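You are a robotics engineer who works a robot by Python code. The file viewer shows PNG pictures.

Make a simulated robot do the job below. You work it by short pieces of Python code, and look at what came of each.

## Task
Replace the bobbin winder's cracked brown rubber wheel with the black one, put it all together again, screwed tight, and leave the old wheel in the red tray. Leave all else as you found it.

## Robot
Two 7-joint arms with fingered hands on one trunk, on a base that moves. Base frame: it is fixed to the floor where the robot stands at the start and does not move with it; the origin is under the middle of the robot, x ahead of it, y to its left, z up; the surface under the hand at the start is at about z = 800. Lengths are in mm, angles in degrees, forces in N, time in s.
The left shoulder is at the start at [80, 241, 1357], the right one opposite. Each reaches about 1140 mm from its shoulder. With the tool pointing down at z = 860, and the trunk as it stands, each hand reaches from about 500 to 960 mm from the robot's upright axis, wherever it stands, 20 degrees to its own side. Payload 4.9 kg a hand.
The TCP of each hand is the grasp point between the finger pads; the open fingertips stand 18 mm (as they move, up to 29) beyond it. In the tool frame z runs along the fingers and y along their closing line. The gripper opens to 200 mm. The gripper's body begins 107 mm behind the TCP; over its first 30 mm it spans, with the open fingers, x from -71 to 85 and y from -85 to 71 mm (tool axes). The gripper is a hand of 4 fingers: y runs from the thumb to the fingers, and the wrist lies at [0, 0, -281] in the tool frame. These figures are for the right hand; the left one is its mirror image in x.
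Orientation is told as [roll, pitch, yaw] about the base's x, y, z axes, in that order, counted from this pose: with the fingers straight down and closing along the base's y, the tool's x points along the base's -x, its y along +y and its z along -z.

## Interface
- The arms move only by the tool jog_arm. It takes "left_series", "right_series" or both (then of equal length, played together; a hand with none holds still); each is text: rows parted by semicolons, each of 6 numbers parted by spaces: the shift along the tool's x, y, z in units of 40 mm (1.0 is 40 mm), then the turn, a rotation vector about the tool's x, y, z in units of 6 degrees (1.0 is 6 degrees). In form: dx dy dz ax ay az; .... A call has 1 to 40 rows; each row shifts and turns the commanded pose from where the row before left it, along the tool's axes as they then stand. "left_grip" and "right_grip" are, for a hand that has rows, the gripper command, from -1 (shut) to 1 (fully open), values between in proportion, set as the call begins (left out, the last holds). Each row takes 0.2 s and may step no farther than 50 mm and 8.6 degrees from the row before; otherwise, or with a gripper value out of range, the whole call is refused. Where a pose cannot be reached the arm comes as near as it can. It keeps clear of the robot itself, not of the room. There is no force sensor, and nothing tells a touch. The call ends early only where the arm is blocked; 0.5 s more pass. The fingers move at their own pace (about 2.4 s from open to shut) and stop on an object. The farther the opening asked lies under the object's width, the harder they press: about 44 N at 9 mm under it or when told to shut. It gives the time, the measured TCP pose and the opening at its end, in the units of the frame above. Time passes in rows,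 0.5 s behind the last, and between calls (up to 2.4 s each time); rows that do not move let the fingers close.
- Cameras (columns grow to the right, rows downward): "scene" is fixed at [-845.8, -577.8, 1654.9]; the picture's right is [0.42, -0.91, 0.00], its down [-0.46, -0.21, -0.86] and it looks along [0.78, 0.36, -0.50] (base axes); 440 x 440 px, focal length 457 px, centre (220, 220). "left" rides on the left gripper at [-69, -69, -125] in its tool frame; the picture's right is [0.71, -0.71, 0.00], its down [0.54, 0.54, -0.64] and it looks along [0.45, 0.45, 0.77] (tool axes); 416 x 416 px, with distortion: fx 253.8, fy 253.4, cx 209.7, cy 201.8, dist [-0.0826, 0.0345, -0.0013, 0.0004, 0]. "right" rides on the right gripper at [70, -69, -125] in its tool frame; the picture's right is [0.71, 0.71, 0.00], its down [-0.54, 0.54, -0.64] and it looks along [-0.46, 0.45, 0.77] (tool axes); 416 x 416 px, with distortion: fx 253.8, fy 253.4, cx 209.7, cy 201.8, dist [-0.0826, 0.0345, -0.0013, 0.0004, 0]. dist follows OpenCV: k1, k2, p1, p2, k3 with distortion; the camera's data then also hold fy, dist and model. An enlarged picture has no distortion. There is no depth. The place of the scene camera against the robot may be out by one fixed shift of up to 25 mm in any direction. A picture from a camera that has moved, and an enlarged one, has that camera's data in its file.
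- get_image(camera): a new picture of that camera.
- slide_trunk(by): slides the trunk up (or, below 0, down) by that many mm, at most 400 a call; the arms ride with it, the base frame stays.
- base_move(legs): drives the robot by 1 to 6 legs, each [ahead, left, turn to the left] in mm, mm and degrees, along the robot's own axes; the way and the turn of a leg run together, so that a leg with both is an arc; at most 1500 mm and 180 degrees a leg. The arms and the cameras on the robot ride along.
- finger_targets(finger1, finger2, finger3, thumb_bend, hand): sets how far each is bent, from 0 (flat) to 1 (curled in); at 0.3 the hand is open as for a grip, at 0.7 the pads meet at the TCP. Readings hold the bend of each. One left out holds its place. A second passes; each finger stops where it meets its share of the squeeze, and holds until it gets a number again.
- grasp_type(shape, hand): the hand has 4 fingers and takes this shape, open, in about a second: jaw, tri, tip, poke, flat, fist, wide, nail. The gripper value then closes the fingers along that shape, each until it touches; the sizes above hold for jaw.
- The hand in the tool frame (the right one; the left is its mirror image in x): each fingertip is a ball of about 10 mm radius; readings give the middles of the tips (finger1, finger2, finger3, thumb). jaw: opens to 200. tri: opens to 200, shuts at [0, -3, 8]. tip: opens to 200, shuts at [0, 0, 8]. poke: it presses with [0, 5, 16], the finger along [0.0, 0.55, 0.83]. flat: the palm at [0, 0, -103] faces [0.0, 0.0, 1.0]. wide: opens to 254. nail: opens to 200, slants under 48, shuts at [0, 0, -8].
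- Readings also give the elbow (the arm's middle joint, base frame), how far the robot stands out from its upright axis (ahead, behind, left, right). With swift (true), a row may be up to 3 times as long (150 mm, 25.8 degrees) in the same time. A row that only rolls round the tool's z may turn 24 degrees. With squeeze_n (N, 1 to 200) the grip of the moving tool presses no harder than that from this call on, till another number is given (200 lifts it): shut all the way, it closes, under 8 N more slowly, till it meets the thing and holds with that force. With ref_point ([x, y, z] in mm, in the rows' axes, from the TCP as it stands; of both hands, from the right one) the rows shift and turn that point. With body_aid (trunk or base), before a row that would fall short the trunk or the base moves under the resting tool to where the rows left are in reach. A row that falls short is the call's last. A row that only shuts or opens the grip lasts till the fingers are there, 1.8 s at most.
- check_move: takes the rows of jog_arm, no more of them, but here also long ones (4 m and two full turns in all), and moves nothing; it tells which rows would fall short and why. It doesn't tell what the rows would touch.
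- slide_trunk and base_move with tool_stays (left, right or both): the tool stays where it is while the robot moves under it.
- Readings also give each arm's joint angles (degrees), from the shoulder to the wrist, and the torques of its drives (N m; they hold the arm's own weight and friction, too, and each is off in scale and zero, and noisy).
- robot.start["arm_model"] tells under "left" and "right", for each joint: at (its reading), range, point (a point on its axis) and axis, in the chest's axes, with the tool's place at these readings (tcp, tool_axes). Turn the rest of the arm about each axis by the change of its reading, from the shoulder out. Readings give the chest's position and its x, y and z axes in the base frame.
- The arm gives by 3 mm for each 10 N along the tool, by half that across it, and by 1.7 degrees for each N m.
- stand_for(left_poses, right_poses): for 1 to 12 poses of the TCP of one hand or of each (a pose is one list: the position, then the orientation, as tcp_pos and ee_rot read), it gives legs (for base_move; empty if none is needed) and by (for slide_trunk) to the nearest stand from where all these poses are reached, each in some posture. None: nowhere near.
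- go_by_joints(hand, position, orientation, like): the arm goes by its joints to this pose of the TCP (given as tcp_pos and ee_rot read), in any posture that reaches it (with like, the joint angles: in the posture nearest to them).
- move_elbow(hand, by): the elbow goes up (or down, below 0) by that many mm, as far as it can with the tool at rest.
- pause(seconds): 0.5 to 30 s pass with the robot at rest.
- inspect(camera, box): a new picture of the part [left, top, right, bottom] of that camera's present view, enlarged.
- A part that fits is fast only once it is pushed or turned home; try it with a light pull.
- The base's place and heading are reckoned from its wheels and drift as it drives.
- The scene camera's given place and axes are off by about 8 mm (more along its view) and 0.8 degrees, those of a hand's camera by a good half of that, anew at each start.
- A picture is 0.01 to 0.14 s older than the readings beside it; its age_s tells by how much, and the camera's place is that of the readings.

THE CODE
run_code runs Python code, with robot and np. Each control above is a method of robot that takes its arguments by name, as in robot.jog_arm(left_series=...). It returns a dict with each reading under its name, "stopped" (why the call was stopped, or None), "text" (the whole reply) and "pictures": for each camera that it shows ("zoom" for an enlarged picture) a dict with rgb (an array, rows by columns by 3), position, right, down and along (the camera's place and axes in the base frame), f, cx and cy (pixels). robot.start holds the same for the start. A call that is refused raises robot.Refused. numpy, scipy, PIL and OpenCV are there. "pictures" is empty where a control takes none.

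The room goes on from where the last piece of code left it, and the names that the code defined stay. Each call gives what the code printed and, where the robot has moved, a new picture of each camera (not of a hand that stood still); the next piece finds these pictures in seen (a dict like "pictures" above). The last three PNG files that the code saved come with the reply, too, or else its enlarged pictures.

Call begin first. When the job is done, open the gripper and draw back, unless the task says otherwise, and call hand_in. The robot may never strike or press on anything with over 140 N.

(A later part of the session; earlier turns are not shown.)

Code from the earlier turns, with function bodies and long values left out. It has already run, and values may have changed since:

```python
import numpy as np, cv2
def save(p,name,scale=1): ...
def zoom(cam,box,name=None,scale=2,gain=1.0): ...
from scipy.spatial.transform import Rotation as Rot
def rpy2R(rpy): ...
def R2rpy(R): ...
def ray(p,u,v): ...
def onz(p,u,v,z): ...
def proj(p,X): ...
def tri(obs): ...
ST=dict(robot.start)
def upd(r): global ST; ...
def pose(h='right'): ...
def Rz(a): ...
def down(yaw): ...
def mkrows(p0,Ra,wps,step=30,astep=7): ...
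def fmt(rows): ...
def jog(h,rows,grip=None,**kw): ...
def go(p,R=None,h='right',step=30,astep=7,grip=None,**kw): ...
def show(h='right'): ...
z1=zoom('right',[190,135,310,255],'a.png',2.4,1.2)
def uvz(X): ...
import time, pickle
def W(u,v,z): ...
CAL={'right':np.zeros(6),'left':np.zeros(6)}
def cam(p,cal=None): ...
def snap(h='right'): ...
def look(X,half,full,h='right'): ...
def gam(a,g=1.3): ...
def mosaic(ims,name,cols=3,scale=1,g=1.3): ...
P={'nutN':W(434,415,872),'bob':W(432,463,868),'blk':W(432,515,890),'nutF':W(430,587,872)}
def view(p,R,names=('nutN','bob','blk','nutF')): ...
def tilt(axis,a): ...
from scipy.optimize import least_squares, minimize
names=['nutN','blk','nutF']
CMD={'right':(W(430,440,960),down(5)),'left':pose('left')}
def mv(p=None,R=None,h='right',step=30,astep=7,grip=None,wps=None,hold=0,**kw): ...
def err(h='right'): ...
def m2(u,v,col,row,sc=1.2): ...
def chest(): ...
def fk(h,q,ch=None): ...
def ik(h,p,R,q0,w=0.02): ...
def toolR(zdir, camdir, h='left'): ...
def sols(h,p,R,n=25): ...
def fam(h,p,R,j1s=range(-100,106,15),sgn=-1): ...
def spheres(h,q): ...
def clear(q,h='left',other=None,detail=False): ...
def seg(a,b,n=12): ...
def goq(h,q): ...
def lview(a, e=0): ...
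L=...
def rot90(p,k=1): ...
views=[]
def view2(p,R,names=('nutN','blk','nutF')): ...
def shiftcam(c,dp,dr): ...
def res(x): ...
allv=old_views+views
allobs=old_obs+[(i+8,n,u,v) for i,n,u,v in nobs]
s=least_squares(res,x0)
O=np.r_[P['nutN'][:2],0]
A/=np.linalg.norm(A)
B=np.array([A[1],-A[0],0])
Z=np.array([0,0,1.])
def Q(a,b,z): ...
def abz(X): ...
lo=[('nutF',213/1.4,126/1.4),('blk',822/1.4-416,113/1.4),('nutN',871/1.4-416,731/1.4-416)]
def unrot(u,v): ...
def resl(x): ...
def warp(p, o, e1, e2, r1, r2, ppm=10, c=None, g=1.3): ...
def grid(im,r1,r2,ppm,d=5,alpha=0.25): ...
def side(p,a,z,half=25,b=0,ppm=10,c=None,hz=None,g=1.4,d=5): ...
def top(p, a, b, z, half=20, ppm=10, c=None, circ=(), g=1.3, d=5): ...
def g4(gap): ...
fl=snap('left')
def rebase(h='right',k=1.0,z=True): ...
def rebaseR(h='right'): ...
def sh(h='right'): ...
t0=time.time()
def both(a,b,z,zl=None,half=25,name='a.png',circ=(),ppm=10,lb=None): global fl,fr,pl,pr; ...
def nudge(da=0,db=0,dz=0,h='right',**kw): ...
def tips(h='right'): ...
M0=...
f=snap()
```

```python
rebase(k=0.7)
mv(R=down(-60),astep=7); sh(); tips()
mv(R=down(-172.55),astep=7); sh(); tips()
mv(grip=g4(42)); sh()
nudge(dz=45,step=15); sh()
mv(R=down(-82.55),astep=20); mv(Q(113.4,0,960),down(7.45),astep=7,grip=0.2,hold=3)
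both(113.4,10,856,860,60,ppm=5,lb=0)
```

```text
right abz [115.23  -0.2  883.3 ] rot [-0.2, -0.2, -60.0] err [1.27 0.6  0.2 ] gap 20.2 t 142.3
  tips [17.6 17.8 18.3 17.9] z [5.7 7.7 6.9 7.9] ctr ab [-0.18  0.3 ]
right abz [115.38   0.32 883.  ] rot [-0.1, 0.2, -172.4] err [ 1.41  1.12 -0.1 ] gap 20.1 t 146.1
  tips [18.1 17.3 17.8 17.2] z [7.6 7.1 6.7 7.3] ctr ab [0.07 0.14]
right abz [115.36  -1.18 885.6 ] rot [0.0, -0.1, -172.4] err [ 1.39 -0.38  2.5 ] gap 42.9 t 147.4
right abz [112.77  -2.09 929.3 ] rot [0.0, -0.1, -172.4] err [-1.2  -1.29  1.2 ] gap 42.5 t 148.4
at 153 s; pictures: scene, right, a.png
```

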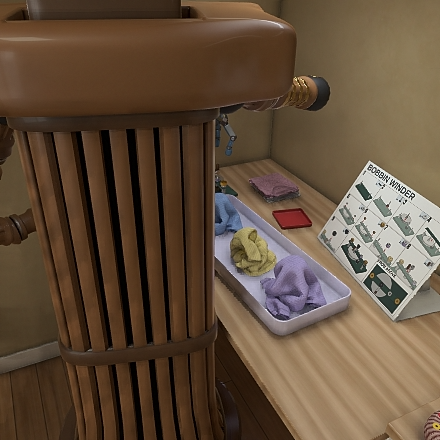

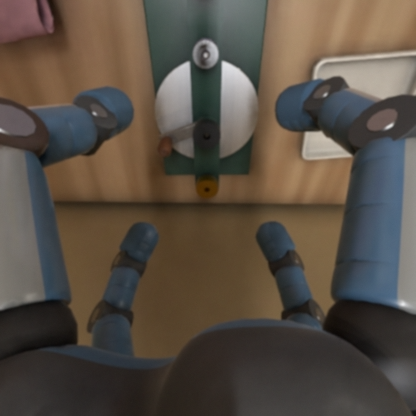

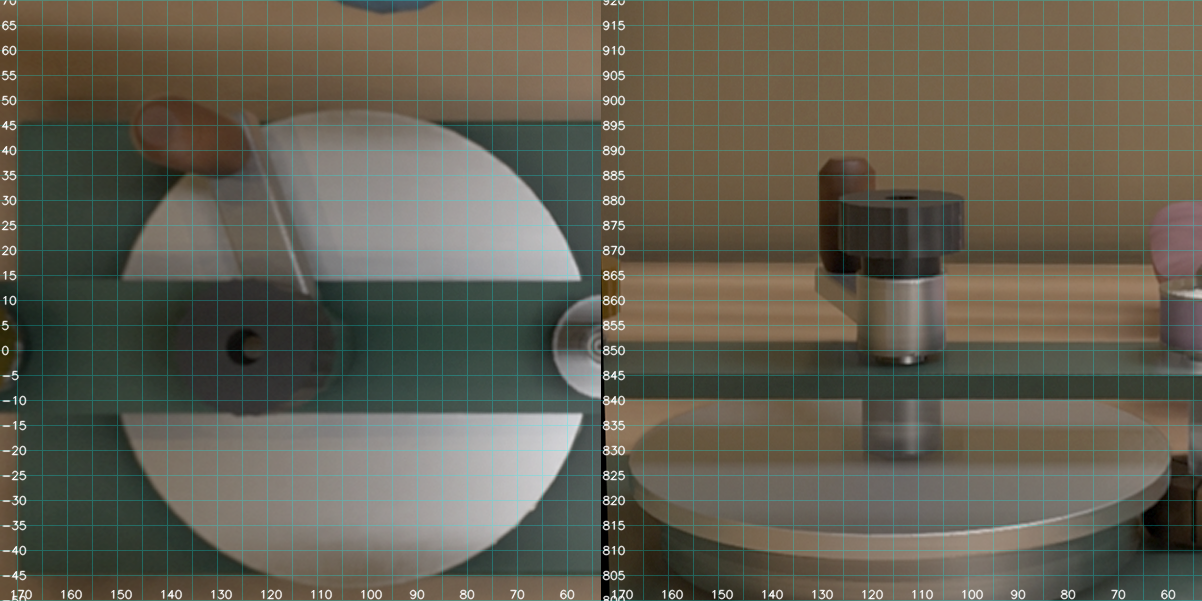

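```python
mv(Q(60,60,1000),down(7.45))
rebase('left')
mv(CMD['left'][0]+[0,0,90],h='left',grip=0.3)
p0,Ra=CMD['left']
print(robot.check_move(left_series=fmt(mkrows(p0,Ra,[(Q(113,-175,990),down(142.45))])))['text'])
mv(Q(113,-175,990),down(142.45),h='left',astep=6,hold=2); show('left'); print(uvz(np.array(ST['left_elbow'])))
for f in [(1,1,0.3,1),(0.85,0.85,0.2,0.85),(0.75,0.75,0.1,0.75),(0.5,0.5,0.0,0.5)]:
    for k in range(2): r=upd(robot.finger_targets(finger1=f[0],finger2=f[1],finger3=f[2],thumb_bend=f[3],hand='left'))
    print(f,ST['left_bend'],ST['left_fingertips'])
```

```text
every row is in reach
left fingertips at the last pose, as now bent (base frame): [[468.0, 296.0, 982.0], [482.0, 193.0, 983.0], [586.0, 207.0, 983.0], [572.0, 311.0, 983.0]]
left [527.2, 253.3, 989.6] [-0.1, 0.2, 142.9] gap 128.7 J [5.8, 65.6, -73.0, 89.4, 64.2, -104.9, -86.5] elb [191.2, 486.2, 1180.9] t 159.7
[-164.3  495.8 1180.9]
(1, 1, 0.3, 1) [0.89, 0.79, 0.3, 1.0] [[14.6, -1.6, -33.7], [2.5, -0.7, -14.1], [109.9, -0.5, 8.3], [0.3, 35.9, -55.2]]
(0.85, 0.85, 0.2, 0.85) [0.85, 0.76, 0.2, 1.0] [[16.5, -2.0, -20.6], [0.5, 0.7, -5.9], [124.2, -0.3, -0.3], [0.8, 32.4, -48.1]]
(0.75, 0.75, 0.1, 0.75) [0.74, 0.68, 0.11, 0.83] [[-1.8, -2.4, 2.6], [0.3, 15.1, 9.2], [136.7, -0.5, -9.6], [0.3, 13.3, -14.0]]
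(0.5, 0.5, 0.0, 0.5) [0.5, 0.5, 0.03, 0.5] [[-59.2, -0.6, 9.2], [0.1, 59.1, 7.4], [140.1, 0.3, -9.8], [0.8, -60.2, 8.1]]
at 169 s; pictures: scene, right, left
```

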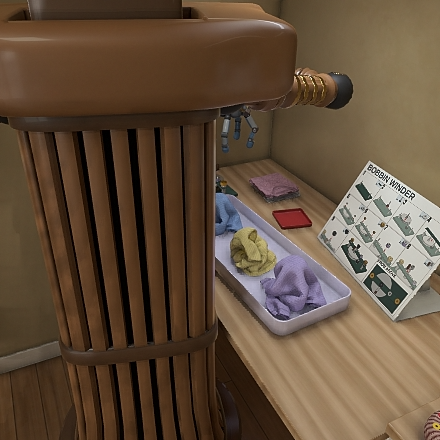

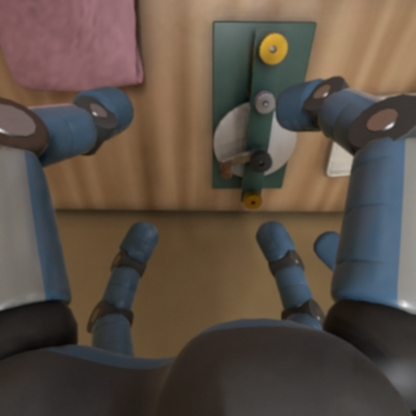

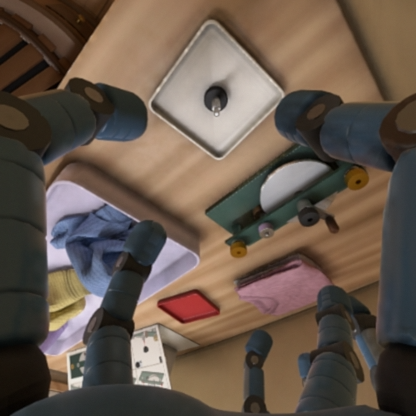

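```python
upd(robot.finger_targets(finger1=0.1,finger2=0.2,finger3=0.1,thumb_bend=0.2,hand='left')); print(ST['left_fingertips'])
def orth(C): u_,_,vt=np.linalg.svd(C); return u_@vt
MO={};TO={'right':np.array([69.4,-69.3,-125]),'left':np.array([-69.4,-69.3,-125])}
MO['right']=orth(sum(d['full']['tcp'][1].T@np.c_[d['full']['right'],d['full']['down'],d['full']['along']] for d in allv)); print(MO['right'].round(4))
print(np.mean([d['full']['tcp'][1].T@(d['full']['position']-d['full']['tcp'][0]) for d in allv],0))
Mx=np.diag([-1.,1,1]); MO['left']=Mx@MO['right']@Mx; print(MO['left'].round(4))
def toolpose(p):
    h=p.get('name','right'); t,R=p['tcp']; C=orth(np.c_[p['right'],p['down'],p['along']])
    Rf=orth(R+1.2*C@MO[h].T); return 0.5*(t+p['position']-Rf@TO[h]),Rf
def cam(p,cal=None,tp=None):
    h=p.get('name','right')
    if cal is None: cal=CAL[h]
    t,R=toolpose(p) if tp is None else tp
    C=R@MO[h]; o=t+R@TO[h]+C@cal[:3]; C=C@Rot.from_rotvec(np.radians(cal[3:])).as_matrix()
    q=dict(p); q['position']=o; q['right'],q['down'],q['along']=C.T
    return q
def res(x):
    out=[]; E=x[19:].reshape(-1,6)
    for i,n,u,v in allobs:
        p=allv[i][n]; c=shiftcam(cam(p,x[:6]),E[i,:3],E[i,3:]); X=x[6+3*names.index(n):][:3]
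        if i<8: X=Rz(x[18])@(X-[650,120,0])+[650,120,0]+x[15:18]
        out+=list((proj(c,X)-[u,v])/0.8)
    return np.r_[out,x[:2]/4,x[2]/7,x[3:6]/0.5,E[:,:3].ravel()/0.55,E[:,3:].ravel()/0.05,x[17]/1]
s=least_squares(res,s.x); print(s.x[:6].round(2),s.x[15:19].round(2),2*s.cost,len(s.fun)-len(s.x))
sd=np.sqrt(np.diag(np.linalg.inv(s.jac.T@s.jac))); print(sd[:19].round(2))
print(s.x[19:].reshape(-1,6).std(0).round(2))
for k,n in enumerate(names): print(n,abz(s.x[6+3*k:][:3]))
```

```text
[[-128.5, -0.4, -4.5], [0.0, 116.9, 2.1], [138.6, -0.4, -9.1], [0.7, -123.4, -0.3]]
[[ 0.7067 -0.5418 -0.4549]
 [ 0.7075  0.5415  0.4541]
 [ 0.0003 -0.6428  0.766 ]]
[  69.13818095  -68.84263094 -124.70929898]
[[ 0.7067  0.5418  0.4549]
 [-0.7075  0.5415  0.4541]
 [-0.0003 -0.6428  0.766 ]]
[ 2.49 -0.45 -2.69 -0.26 -0.04  0.21] [ 2.05 -9.79  0.13 -0.74] 33.489684771100855 76
[0.45 0.9  1.26 0.09 0.13 0.16 0.36 0.37 1.28 0.28 0.27 1.27 0.47 0.44 1.29 0.33 0.34 0.31 0.04]
[0.37 0.3  0.29 0.01 0.01 0.02]
nutN [ -0.32   0.31 866.15]
blk [113.44   0.59 879.63]
nutF [183.38   0.83 866.24]
at 170 s; pictures: scene, left
```

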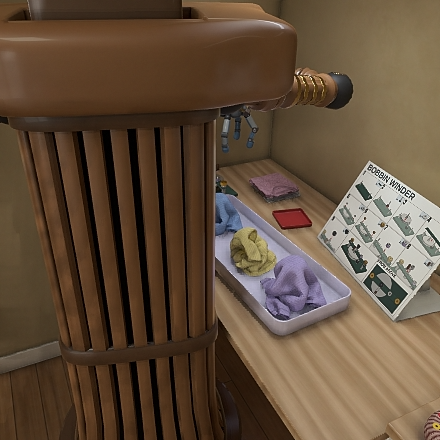

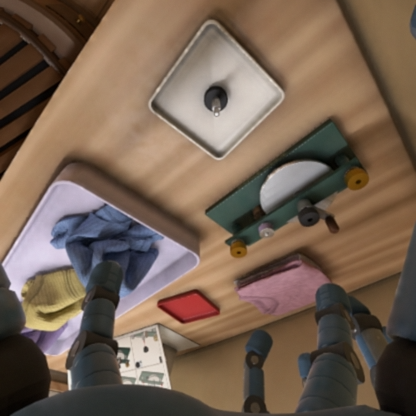

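```python
s=least_squares(lambda x: np.r_[res(x),(x[8]-866.7)/0.05],s.x); print(s.x[:6].round(2),2*s.cost)
CAL['right']=s.x[:6].copy()
for k,n in enumerate(names): P[n]=s.x[6+3*k:][:3].copy()
O=np.r_[P['nutN'][:2],0]; A=np.r_[(P['nutF']-P['nutN'])[:2],0]; A/=np.linalg.norm(A); B=np.array([A[1],-A[0],0])
YA=np.degrees(np.arctan2(A[1],A[0])); print(YA,[abz(P[n]) for n in names])
fl2=snap('left'); L2={n:look(P[n],20,fl2,'left') for n in names}
Lw=look(Q(110,-172,835),45,fl2,'left')
mosaic([L2[n] for n in names]+[Lw],'a.png',2)
pickle.dump(dict(CAL=CAL,P=P,O=O,A=A,B=B,MO=MO),open('cal.pkl','wb'))
```

```text
[ 2.48 -0.15 -3.06 -0.26 -0.04  0.21] 33.67419731985312
52.29504909420464 [array([  0. ,   0. , 866.7]), array([113.74,  -0.04, 880.17]), array([183.66,  -0.  , 866.79])]
at 170 s; pictures: a.png
```

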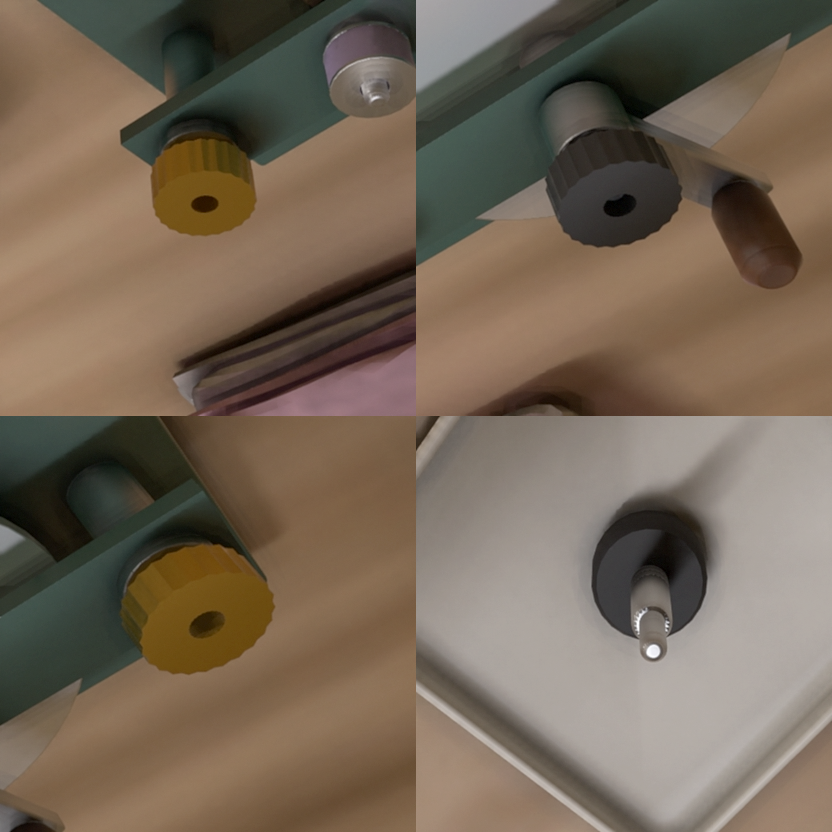

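```python
lobs=[(L[n],n,*unrot(u,v),0) for n,u,v in lo]+[(L2['nutN'],'nutN',204.5,204,1),(L2['blk'],'blk',619-416,205,1),(L2['nutF'],'nutF',207,624.5-416,1)]
def resl(x):
    E=x[6:].reshape(-1,6)
    return np.r_[np.concatenate([proj(shiftcam(cam(p,x[:6]),E[i,:3],E[i,3:]),P[n])-(u,v) for p,n,u,v,i in lobs])/0.8,x[:2]/4,x[2]/8,x[3:6]/0.5,E[:,:3].ravel()/0.7,E[:,3:].ravel()/0.06]
sl=least_squares(resl,np.zeros(18)); print(sl.x.round(2),sl.fun[:12].round(1),2*sl.cost); CAL['left']=sl.x[:6].copy()
c=cam(Lw)
for z in (812,815,818): print('wheel top',abz(onz(c,649-416,583-416,z)),'tip',abz(onz(c,653-416,652-416,z+40.5)))
c=cam(fl2)
print('tray',[abz(onz(c,u,v,812)) for u,v in [(212,20),(285,93),(219,160),(149,102)]])
print('bin',[abz(onz(c,u,v,850)) for u,v in [(198,255),(55,180)]])
print('red',[abz(onz(c,u,v,812)) for u,v in [(157,303),(197,290),(220,312),(183,323)]])
print('shirt',[abz(onz(c,u,v,805)) for u,v in [(235,283),(300,253),(333,283),(272,314)]])
# table height from base plate's lower corner
print(tri([(cam(z1) if 'tcp' in z1 else z1,187/2.4,112/2.4)]*1+[(c,207,211)]) if False else '')
f=views[5]['full']; print([abz(onz(c,u,v,800)) for u,v in [(206,211),(331,117)]])
```

```text
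[-1.63 -0.78 11.54  0.24 -0.08 -0.16  0.03 -0.1   0.35  0.01 -0.03  0.01 -0.4  -0.   -0.08 -0.01  0.03  0.02] [ 0.3 -0.9 -0.1  1.6 -0.2 -0.7  0.2 -0.1 -0.   1.3 -0.3 -1.1] 11.015295874648942
wheel top [ 116.03 -169.39  812.  ] tip [ 115.21 -168.46  852.5 ]
wheel top [ 116.65 -170.13  815.  ] tip [ 115.94 -169.33  855.5 ]
wheel top [ 117.27 -170.87  818.  ] tip [ 116.67 -170.2   858.5 ]
tray [array([ 166.66, -227.88,  812.  ]), array([ 177.75, -121.54,  812.  ]), array([  65.41, -109.87,  812.  ]), array([  60.65, -221.83,  812.  ])]
bin [array([-62.07, -23.8 , 850.  ]), array([ -85.04, -250.32,  850.  ])]
red [array([-293.57,   65.63,  812.  ]), array([-185.85,   90.43,  812.  ]), array([-218.74,  198.6 ,  812.  ]), array([-328.22,  176.4 ,  812.  ])]
shirt [array([-116.79,  135.73,  805.  ]), array([ 35.59, 145.78, 805.  ]), array([ 32.46, 289.81, 805.  ]), array([-143.65,  310.75,  805.  ])]

[array([-18.45, -50.2 , 800.  ]), array([203.38, -52.41, 800.  ])]
at 170 s; pictures: none, as the robot has not moved
```

```python
YL=YA+90
rebase('left')
mv(Q(106,-184,900),down(YL),h='left'); sh('left'); rebase('left',0.6)
mv(Q(106,-184,845),h='left',step=15); sh('left')
def tipw(h,i): p,R=pose(h); return abz(p+R@np.array(ST[h+'_fingertips'][i]))
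print([tipw('left',i) for i in range(4)])
p0,Ra=CMD['right']
print(robot.check_move(right_series=fmt(mkrows(p0,Ra,[(Q(113.7,0,930),down(YA-45)),(Q(113.7,0,884),down(YA-45)),(Q(113.7,0,884),down(YA+15))])))['text'])
mv(Q(100,20,960),down(YA-45),grip=0.5,hold=3)
fr=snap(); pr=look(Q(106,-45,840),70,fr); fl=snap('left')
mosaic([top(pr,106,-45,830,60,5,d=10),fl],'a.png',2,1,1)
```

```text
left abz [ 106.27 -186.28  900.1 ] rot [-0.2, 0.2, 142.8] err [ 0.27 -2.28  0.1 ] gap 171.1 t 171.7
left abz [ 105.02 -182.66  846.3 ] rot [-0.2, 0.2, 142.8] err [-0.98  1.34  1.3 ] gap 171.1 t 173.1
[array([ 103.77, -320.69,  855.12]), array([ -20.57, -181.85,  845.46]), array([106.61, -44.1 , 855.89]), array([ 230.61, -184.17,  847.54])]
every row is in reach
right fingertips at the last pose, as now bent (base frame): [[641.0, 82.0, 877.0], [604.0, 172.0, 877.0], [694.0, 209.0, 877.0], [731.0, 119.0, 877.0]]
at 174 s; pictures: scene, right, left, a.png
```

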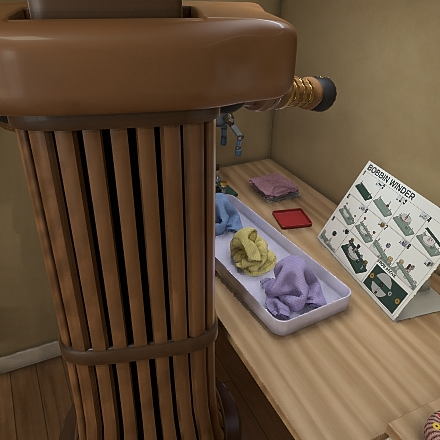

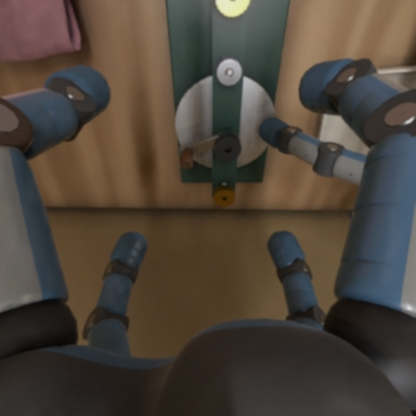

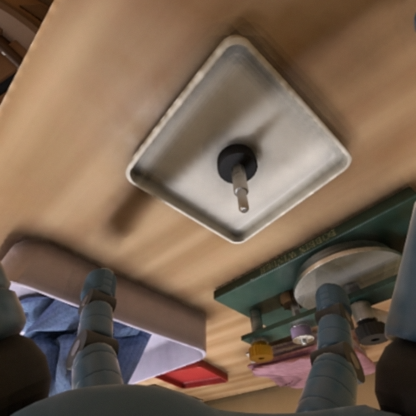

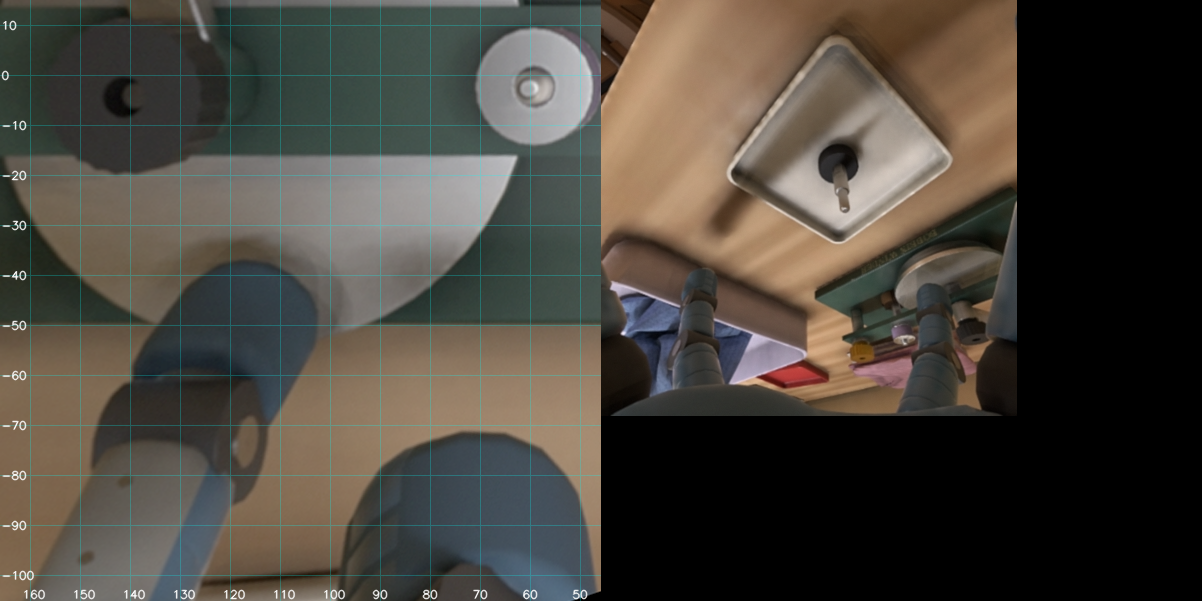

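```python
nudge(0,2.5,-8,h='left'); sh('left'); print(tipw('left',2),ST['left_joint torques'])
for i in range(5):
    nudge(0,0,-3.5,h='left'); sh('left'); print('   ',abz(CMD['left'][0]),tipw('left',2),tipw('left',1),ST['left_bend'],ST['left_joint torques'])
fr=snap(); pr=look(Q(106,-45,840),70,fr); fl=snap('left'); pl=look(Q(106,-30,840),60,fl,'left')
mosaic([top(pr,106,-45,830,60,5,d=10),np.rot90(pl['rgb'],2)],'a.png',2,1,1)
```

```text
left abz [ 104.78 -181.34  838.  ] rot [-0.2, 0.2, 142.9] err [-1.22  0.16  1.  ] gap 171.1 t 175.0
[106.61 -42.78 847.59] [1.98, 29.55, 13.93, 7.83, -0.23, -0.28, -0.2]
left abz [ 104.41 -179.53  833.8 ] rot [-0.2, 0.2, 142.8] err [-1.59  1.97  0.3 ] gap 171.1 t 175.5
    [ 106.  -181.5  833.5] [106.   -40.97 843.39] [ -21.19 -178.72  832.96] [0.11, 0.2, 0.11, 0.0] [1.82, 30.57, 14.1, 7.93, -0.26, -0.39, -0.13]
left abz [ 105.05 -180.66  829.9 ] rot [-0.2, 0.3, 142.8] err [-0.95  0.84 -0.1 ] gap 171.1 t 176.2
    [ 106.  -181.5  830. ] [106.24 -42.32 840.62] [ -20.54 -179.85  829.06] [0.11, 0.2, 0.1, 0.0] [1.97, 29.78, 13.97, 7.6, -0.25, -0.25, -0.23]
left abz [ 105.76 -178.93  828.1 ] rot [-0.1, 0.7, 142.8] err [-0.24  2.57  1.6 ] gap 171.1 t 176.9
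    [ 106.  -181.5  826.5] [106.96 -40.67 839.79] [ -19.84 -178.12  827.48] [0.11, 0.2, 0.08, 0.0] [2.68, 28.37, 12.94, 6.99, -0.33, -0.87, -0.17]
left abz [ 105.47 -179.47  825.6 ] rot [-0.1, 1.5, 142.8] err [-0.53  2.03  2.6 ] gap 171.1 t 177.5
    [ 106.  -181.5  823. ] [107.66 -42.15 837.9 ] [ -20.13 -178.64  824.97] [0.11, 0.2, 0.12, 0.0] [2.33, 26.81, 11.29, 6.11, -0.37, -1.29, -0.15]
left abz [ 105.45 -179.33  824.6 ] rot [-0.2, 2.2, 142.8] err [-0.55  2.17  5.1 ] gap 171.2 t 177.9
    [ 106.  -181.5  819.5] [107.63 -42.17 838.58] [ -20.14 -178.49  823.75] [0.11, 0.2, 0.12, 0.0] [1.7, 25.47, 10.26, 5.63, -0.27, -1.45, -0.18]
at 178 s; pictures: scene, left, a.png
```

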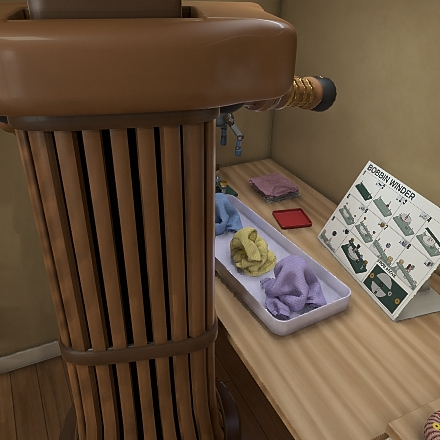

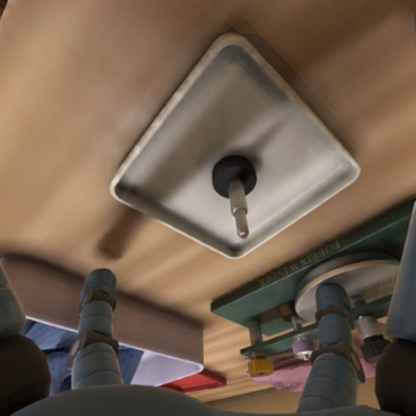

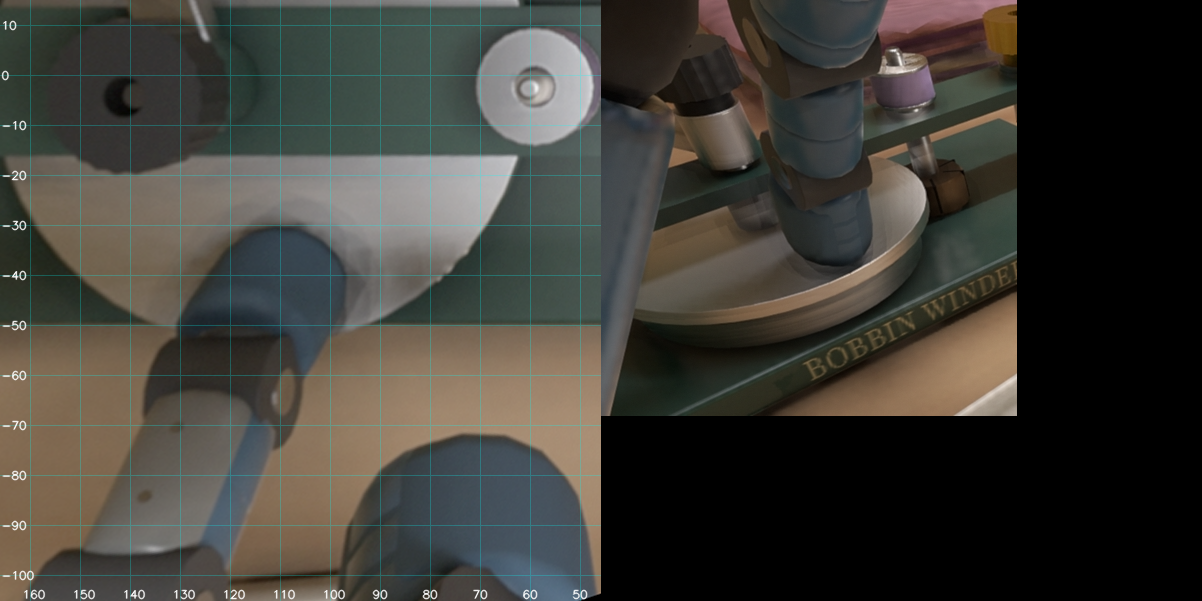

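```python
nudge(0,0,-6,h='left'); sh('left'); print(tipw('left',2),tipw('left',1),tipw('left',0),ST['left_joint torques'])
def rpos(h='right'):
    f=snap(h); return toolpose(f)[0]
def sync(k=1.0,h='right',z=True):
    e=(rpos(h)-CMD[h][0]); 
    if not z: e[2]=0
    CMD[h]=(CMD[h][0]+k*e,CMD[h][1]); return abz(O+e)
aB=113.74
Y0=YA-45+19
mv(Q(aB,0,925),down(Y0-14),grip=g4(40),hold=3); print(sync())
mv(Q(aB,0,900),step=12); print(sync(0.6))
mv(Q(aB,0,883.5),step=8); print(sync(0.0))
def handle_pic():
    fr=snap(); return top(look(Q(aB,15,870),55,fr),aB,15,880,45,5,d=10,circ=[(aB,0,3.2),(aB,0,42.5)])
ims=[handle_pic()]
mv(grip=-1,squeeze_n=35); mv(hold=1); sh(); tips(); print(ST['right_joint torques']); ims.append(handle_pic())
for k in (1,2,3):
    mv(R=down(Y0-14+10*k),astep=4); sh(); print(ST['right_joint torques'][-1],ST['left_ee_rot'],ST['left_joint torques'][-1]); ims.append(handle_pic())
mosaic(ims,'a.png',3,1,1)
```

```text
left abz [ 105.22 -180.28  820.  ] rot [-0.2, 3.4, 142.7] err [-0.78  1.22  6.5 ] gap 171.1 t 178.5
[107.15 -43.45 836.85] [ -20.38 -179.64  819.15] [ 104.21 -318.59  821.1 ] [1.78, 23.89, 8.63, 4.28, -0.27, -1.66, -0.13]
[-0.13 -2.09  1.82]
[ 1.17  1.26 -0.65]
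[0.34 2.18 1.16]
right abz [114.88   0.96 883.5 ] rot [0.2, 0.1, 12.1] err [1.14 0.96 0.  ] gap 18.1 t 184.8
  tips [19.4 19.4 17.3 16. ] z [8.6 7.6 7.2 7.2] ctr ab [ 0.3  -1.98]
[-3.59, 27.25, 9.95, 0.25, -0.68, 0.68, 0.13]
right abz [114.9    0.82 883.3 ] rot [0.1, 0.2, 22.3] err [ 1.16  0.82 -0.2 ] gap 18.1 t 185.8
0.18 [-0.2, 3.5, 142.6] -0.14
right abz [115.3    1.01 883.3 ] rot [0.2, 0.1, 32.3] err [ 1.56  1.01 -0.2 ] gap 18.1 t 186.7
0.09 [-0.2, 3.5, 142.6] -0.04
right abz [114.91   1.32 883.4 ] rot [0.1, -0.3, 42.2] err [ 1.17  1.32 -0.1 ] gap 18.1 t 187.7
0.12 [-0.1, 3.5, 142.6] -0.1
at 188 s; pictures: scene, right, left, a.png
```

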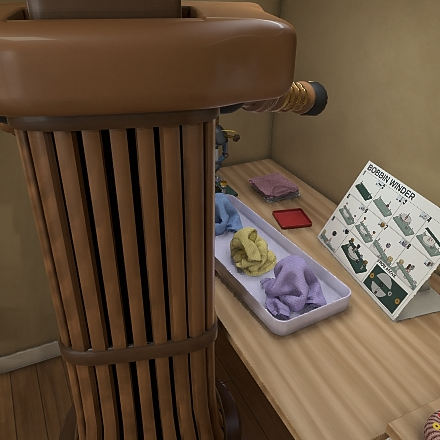

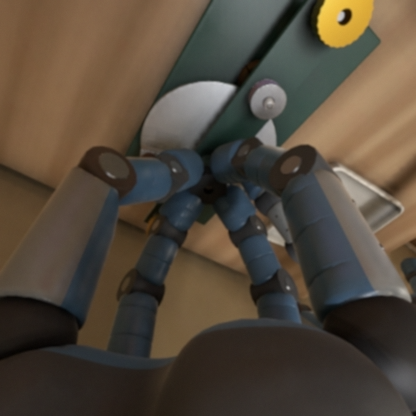

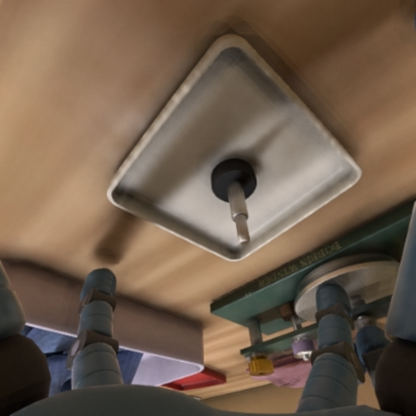

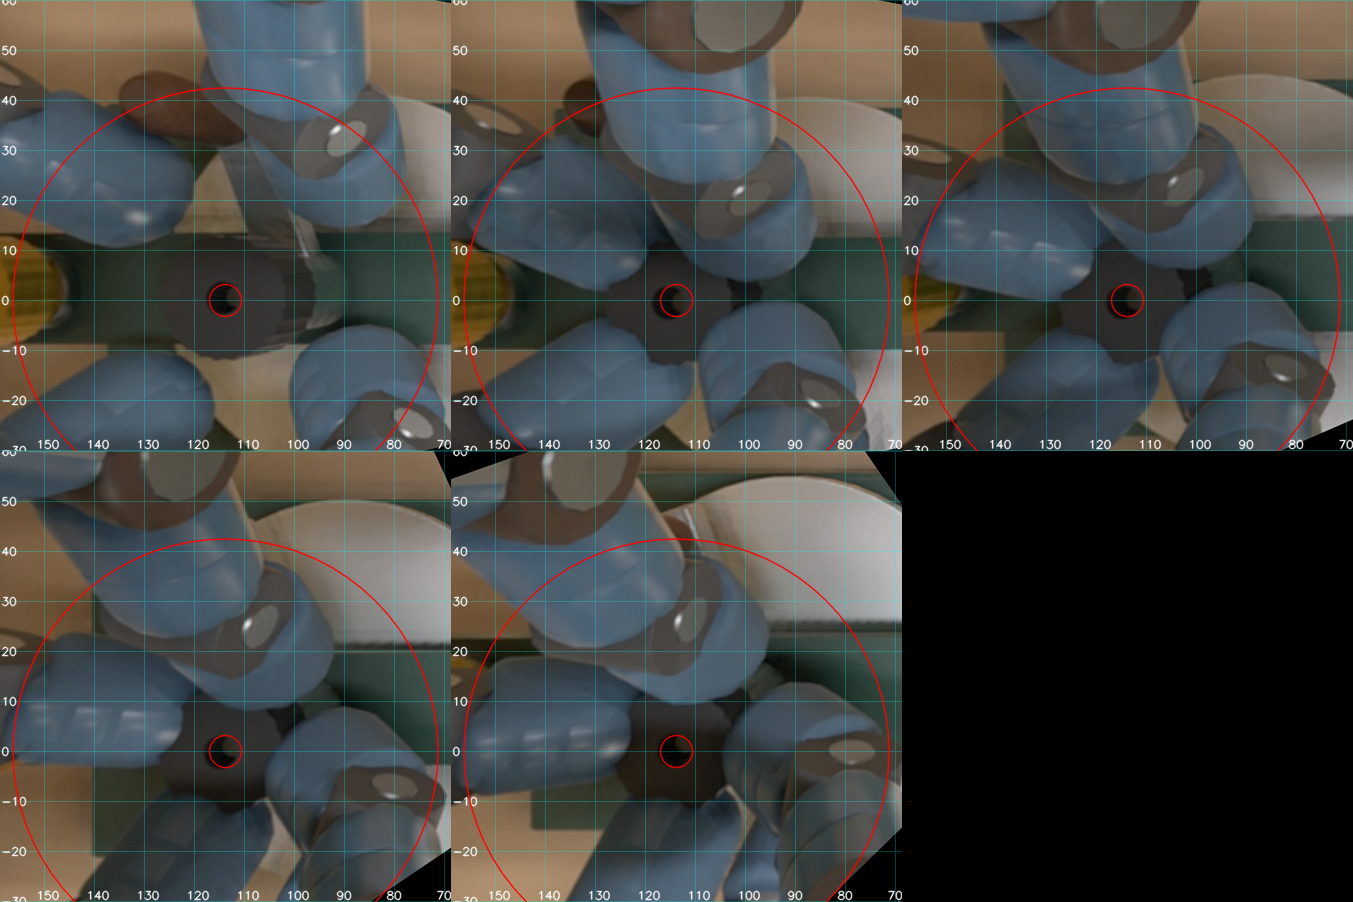

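```python
def tipctr(h='right'):
    t=np.array(ST[h+'_fingertips']); return pose(h)[1]@np.array([(t[0,0]+t[2,0])/2,(t[1,1]+t[3,1])/2,0])
def stroke(y0,y1,gap=34,sq=30,dz=0,astep=8,k=0.4,lift=0,verbose=True):
    mv(grip=g4(gap))
    if lift:
        p=CMD['right'][0].copy(); mv(wps=[(p+[0,0,lift],None),(p+[0,0,lift],down(y0)),(p,None)],astep=8.5)
    else:
        n=int(np.ceil(abs(((y0-R2rpy(CMD['right'][1])[2])+180)%360-180)/22)) or 1
        mv(R=down(y0),astep=22)
    mv(grip=-1,squeeze_n=sq); c=tipctr(); t0=ST['right_joint torques'][-1]
    p=CMD['right'][0]+k*np.r_[c[:2],0]
    mv(p+[0,0,dz],down(y1),astep=astep)
    if verbose: print('ctr',abz(O+c)[:2],'pos',abz(pose()[0]),'cmdz',round(CMD['right'][0][2],1),'yaw',ST['right_ee_rot'][2],'gap',ST['right_finger_gap'],'tq7',t0,ST['right_joint torques'][-1],'tq2',ST['right_joint torques'][1],'t',ST['time'])
def nutpic(a=aB,z=872):
    fl=snap('left'); return side(look(Q(a,0,z),22,fl,'left'),a,z,20,ppm=10,g=1.8)
mv(grip=g4(36)); nudge(-0.5,-1.2); mv(R=down(Y0-14)); ims=[nutpic()]
t0=time.time()
for i in range(5): stroke(Y0-15,Y0+17)
print(time.time()-t0)
mv(grip=g4(36)); mv(R=down(Y0-14)); ims.append(nutpic()); ims.append(handle_pic())
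mosaic(ims,'a.png',3,1,1)
```

```text
ctr [ 0.79 -0.83] pos [113.77   0.17 881.8 ] cmdz 883.5 yaw 43.3 gap 21.5 tq7 0.1 0.19 tq2 28.38 t 195.4
ctr [0.88 0.9 ] pos [114.43   0.54 882.7 ] cmdz 883.5 yaw 43.3 gap 20.7 tq7 0.21 0.16 tq2 26.53 t 200.5
ctr [-0.14  1.07] pos [113.19   0.24 882.7 ] cmdz 883.5 yaw 43.3 gap 20.3 tq7 0.16 0.16 tq2 28.66 t 204.9
ctr [-0.18 -0.48] pos [114.15   1.65 883.1 ] cmdz 883.5 yaw 43.0 gap 18.7 tq7 0.17 0.13 tq2 26.86 t 209.3
ctr [0.17 0.34] pos [114.25   0.31 883.2 ] cmdz 883.5 yaw 42.9 gap 20.8 tq7 0.21 0.23 tq2 27.7 t 214.9
43.49217414855957
at 218 s; pictures: scene, right, a.png
```

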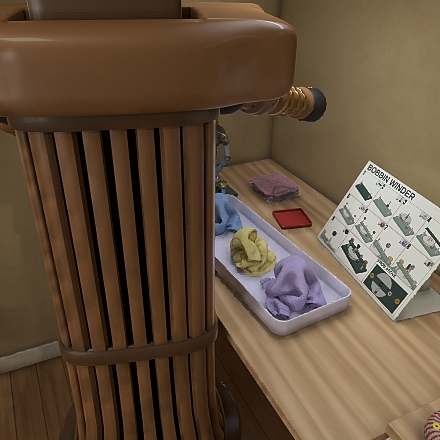

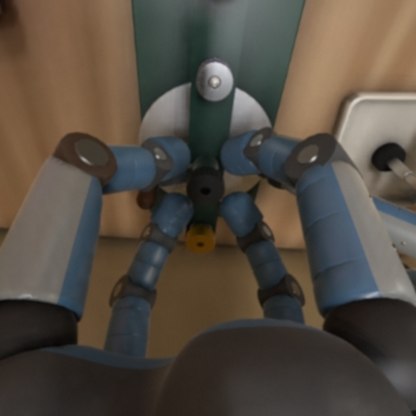

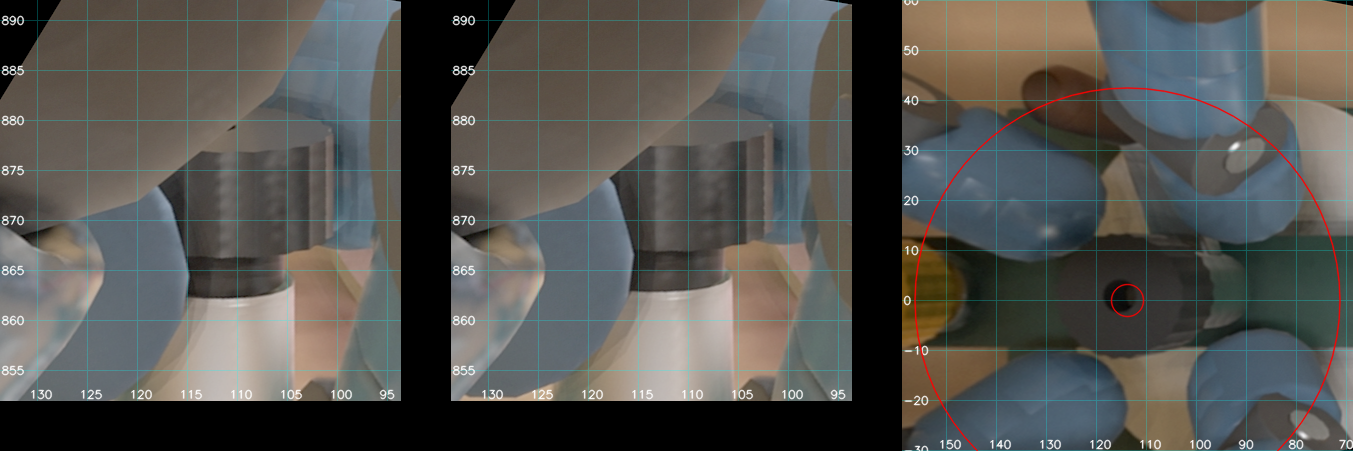

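```python
mv(R=down(Y0-17)); mv(grip=-1,squeeze_n=40); mv(hold=1)
ims=[];iml=[]
for k in range(6):
    if k: mv(R=down(Y0-17+[0,5,10,17,25,35][k]),astep=4)
    z=zoom('right',[172,155,242,225]); ims.append(gam(z['rgb'],2.0)[60:356,60:356])
    print(ST['right_ee_rot'],ST['right_fingertips'],ST['right_joint torques'][-1],ST['left_ee_rot'])
    iml.append(nutpic()[50:346,100:396])
mosaic(ims,'a.png',3,1.4,1); mosaic(iml,'b.png',3,1.4,1)
```

```text
[-0.1, 0.1, 9.3] [[18.1, -1.6, 7.1], [2.1, 17.5, 6.3], [-17.6, 1.9, 7.5], [0.4, -18.0, 5.6]] 0.19 [-0.2, 3.4, 142.8]
[0.0, 0.3, 14.1] [[17.9, 1.0, 7.1], [0.9, 17.4, 4.9], [-17.4, 0.8, 6.4], [0.4, -18.0, 5.6]] 0.14 [-0.1, 3.4, 142.8]
[0.0, 0.2, 19.6] [[16.4, 0.1, 7.0], [0.9, 17.4, 4.9], [-18.0, -0.5, 6.5], [0.4, -18.0, 5.6]] 0.15 [-0.1, 3.4, 142.8]
[0.0, 0.1, 26.2] [[16.7, 3.6, 6.1], [-4.0, 17.7, 6.2], [-18.9, -4.5, 6.7], [0.4, -18.0, 5.6]] 0.18 [-0.2, 3.4, 142.8]
[0.3, 0.0, 34.4] [[16.7, 3.6, 6.1], [-4.0, 17.7, 6.2], [-18.9, -4.5, 6.7], [0.4, -18.0, 5.6]] 0.14 [-0.1, 3.4, 142.8]
[-0.3, 0.3, 44.1] [[18.0, -3.9, 6.4], [5.2, 16.8, 6.9], [-16.2, 2.9, 6.2], [-0.5, -16.8, 6.4]] 0.32 [-0.1, 3.4, 142.7]
at 225 s; pictures: scene, right, a.png, b.png
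```

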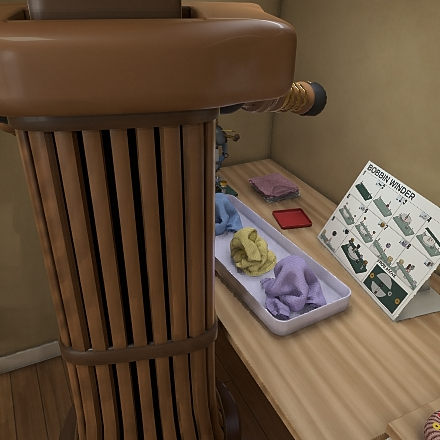

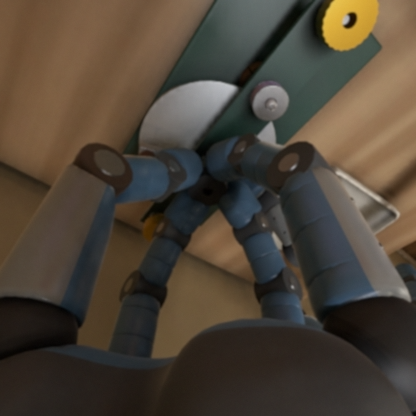

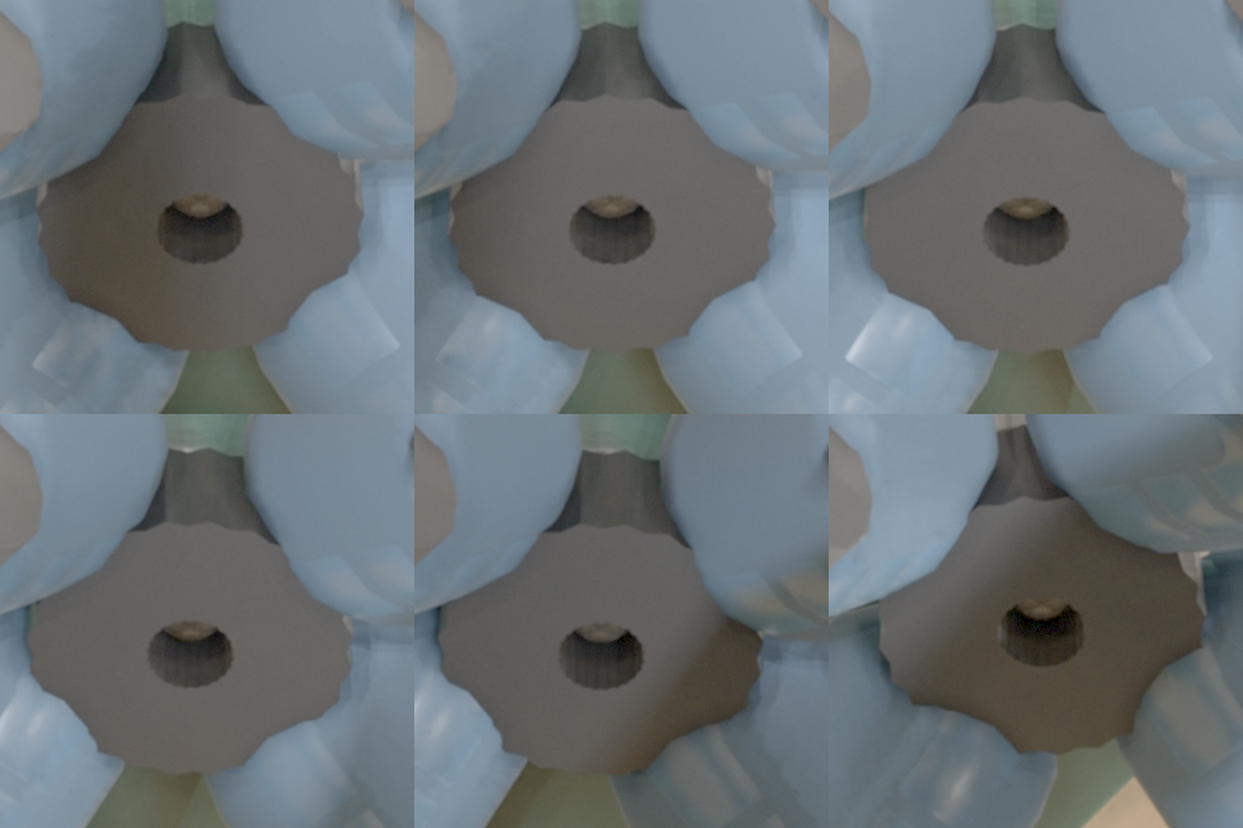

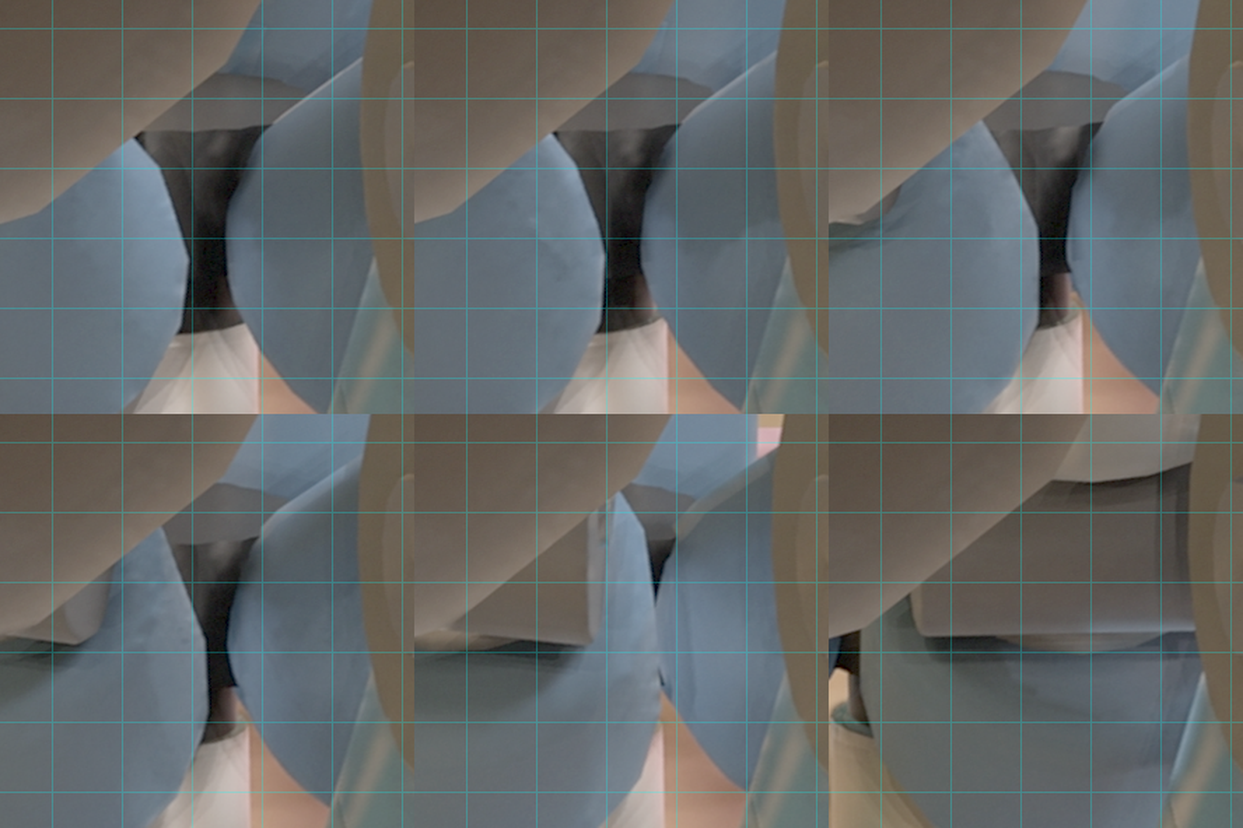

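```python
def toolcam(p,h='right'):
    q=dict(p); q['name']=h; return cam(q,tp=(np.zeros(3),np.eye(3)))
ct=toolcam(z)
ctrs=[(200,229),(612-414.4,230),(1026-828.8,231),(190,654-414.4),(601-414.4,655-414.4),(1041-828.8,632-414.4)]
strips=[]
for im,(u,v) in zip(ims,ctrs):
    o,d=ray(ct,u/1.4+60,v/1.4+60); C=o+d*(3-o[2])/d[2]; print(C.round(2))
    th=np.radians(np.arange(-180,180,0.3)); rr_=np.arange(10,15,0.06)
    Pp=C[None,None]+np.stack([rr_[:,None]*np.cos(th),rr_[:,None]*np.sin(th),0*rr_[:,None]*th],-1)
    D=Pp-ct['position']; zz=D@ct['along']
    st=cv2.remap(np.ascontiguousarray(im),(ct['cx']+ct['f']*(D@ct['right'])/zz-60).astype(np.float32),(ct['cy']+ct['f']*(D@ct['down'])/zz-60).astype(np.float32),cv2.INTER_CUBIC)
    st=np.clip((st.astype(float)-60)*2.2,0,255).astype(np.uint8)
    for k in range(0,1200,50): st[:6,k]=(255,0,0)
    strips.append(st)
mosaic(strips,'a.png',1,1.1,1)
```

```text
[-1.58  1.63  3.  ]
[-1.78  1.56  3.  ]
[-1.88  1.61  3.  ]
[-2.9   1.81  3.  ]
[-3.16  1.69  3.  ]
[-0.09  1.51  3.  ]
at 225 s; pictures: a.png
```

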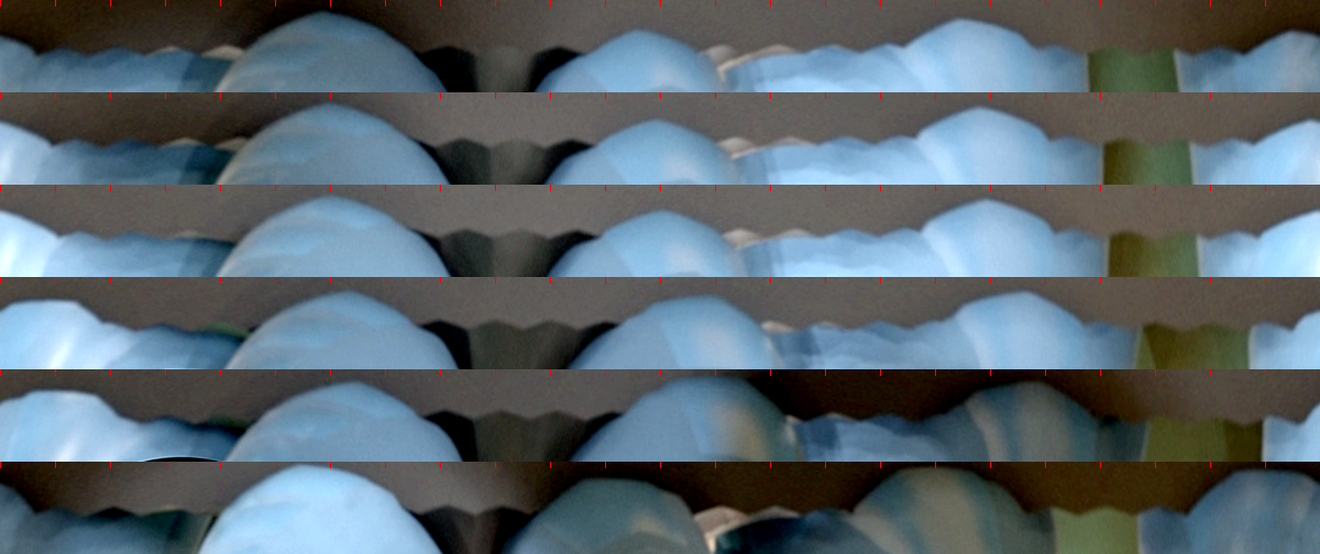

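```python
def nutpic(a=aB,z=872,half=12,ppm=20):
    fl=snap('left'); return side(look(Q(a,0,z),22,fl,'left'),a-4,z,half,ppm=ppm,g=1.8,d=2)
mv(grip=g4(36)); mv(R=down(Y0-14)); NP=[nutpic()]
for i in range(12): stroke(Y0-17,Y0+18,sq=15,gap=32)
mv(grip=g4(36)); mv(R=down(Y0-14)); NP.append(nutpic())
mosaic(NP+[handle_pic()],'a.png',3,1,1)
```

```text
ctr [-0.89 -0.29] pos [114.43   0.54 883.1 ] cmdz 883.5 yaw 44.4 gap 17.5 tq7 0.25 0.16 tq2 27.43 t 233.0
ctr [-0.43 -0.06] pos [114.1   -0.21 882.4 ] cmdz 883.5 yaw 44.4 gap 21.3 tq7 0.16 0.2 tq2 27.81 t 237.7
ctr [ 0.75 -0.88] pos [113.93   0.55 883.3 ] cmdz 883.5 yaw 44.2 gap 20.3 tq7 0.16 0.25 tq2 26.05 t 242.5
ctr [1.28 0.31] pos [113.47   0.28 883.7 ] cmdz 883.5 yaw 44.2 gap 20.6 tq7 0.19 0.23 tq2 27.58 t 247.3
ctr [0.11 0.1 ] pos [113.79   0.53 881.9 ] cmdz 883.5 yaw 44.3 gap 18.1 tq7 0.21 0.14 tq2 27.06 t 252.1
ctr [-0.68  0.8 ] pos [114.76  -0.34 883.3 ] cmdz 883.5 yaw 44.2 gap 19.0 tq7 0.14 0.14 tq2 27.24 t 256.7
ctr [ 0.17 -0.18] pos [114.95   0.4  884.2 ] cmdz 883.5 yaw 44.4 gap 19.2 tq7 0.14 0.11 tq2 29.06 t 262.8
ctr [ 0.03 -1.13] pos [115.61   0.27 882.9 ] cmdz 883.5 yaw 44.2 gap 19.6 tq7 0.13 0.1 tq2 25.64 t 268.1
ctr [0.38 0.62] pos [114.2    1.23 883.2 ] cmdz 883.5 yaw 44.2 gap 19.8 tq7 0.14 0.29 tq2 27.59 t 272.6
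ctr [-0.51 -0.55] pos [113.92  -0.45 883.  ] cmdz 883.5 yaw 44.1 gap 18.5 tq7 0.29 0.21 tq2 26.36 t 277.2
ctr [-0.41  1.47] pos [114.78  -0.48 885.3 ] cmdz 883.5 yaw 44.1 gap 22.8 tq7 0.19 0.21 tq2 27.53 t 281.8
ctr [-0.13 -1.69] pos [114.21   0.59 883.9 ] cmdz 883.5 yaw 44.3 gap 21.6 tq7 0.21 0.25 tq2 25.99 t 287.1
at 290 s; pictures: scene, right, a.png
```

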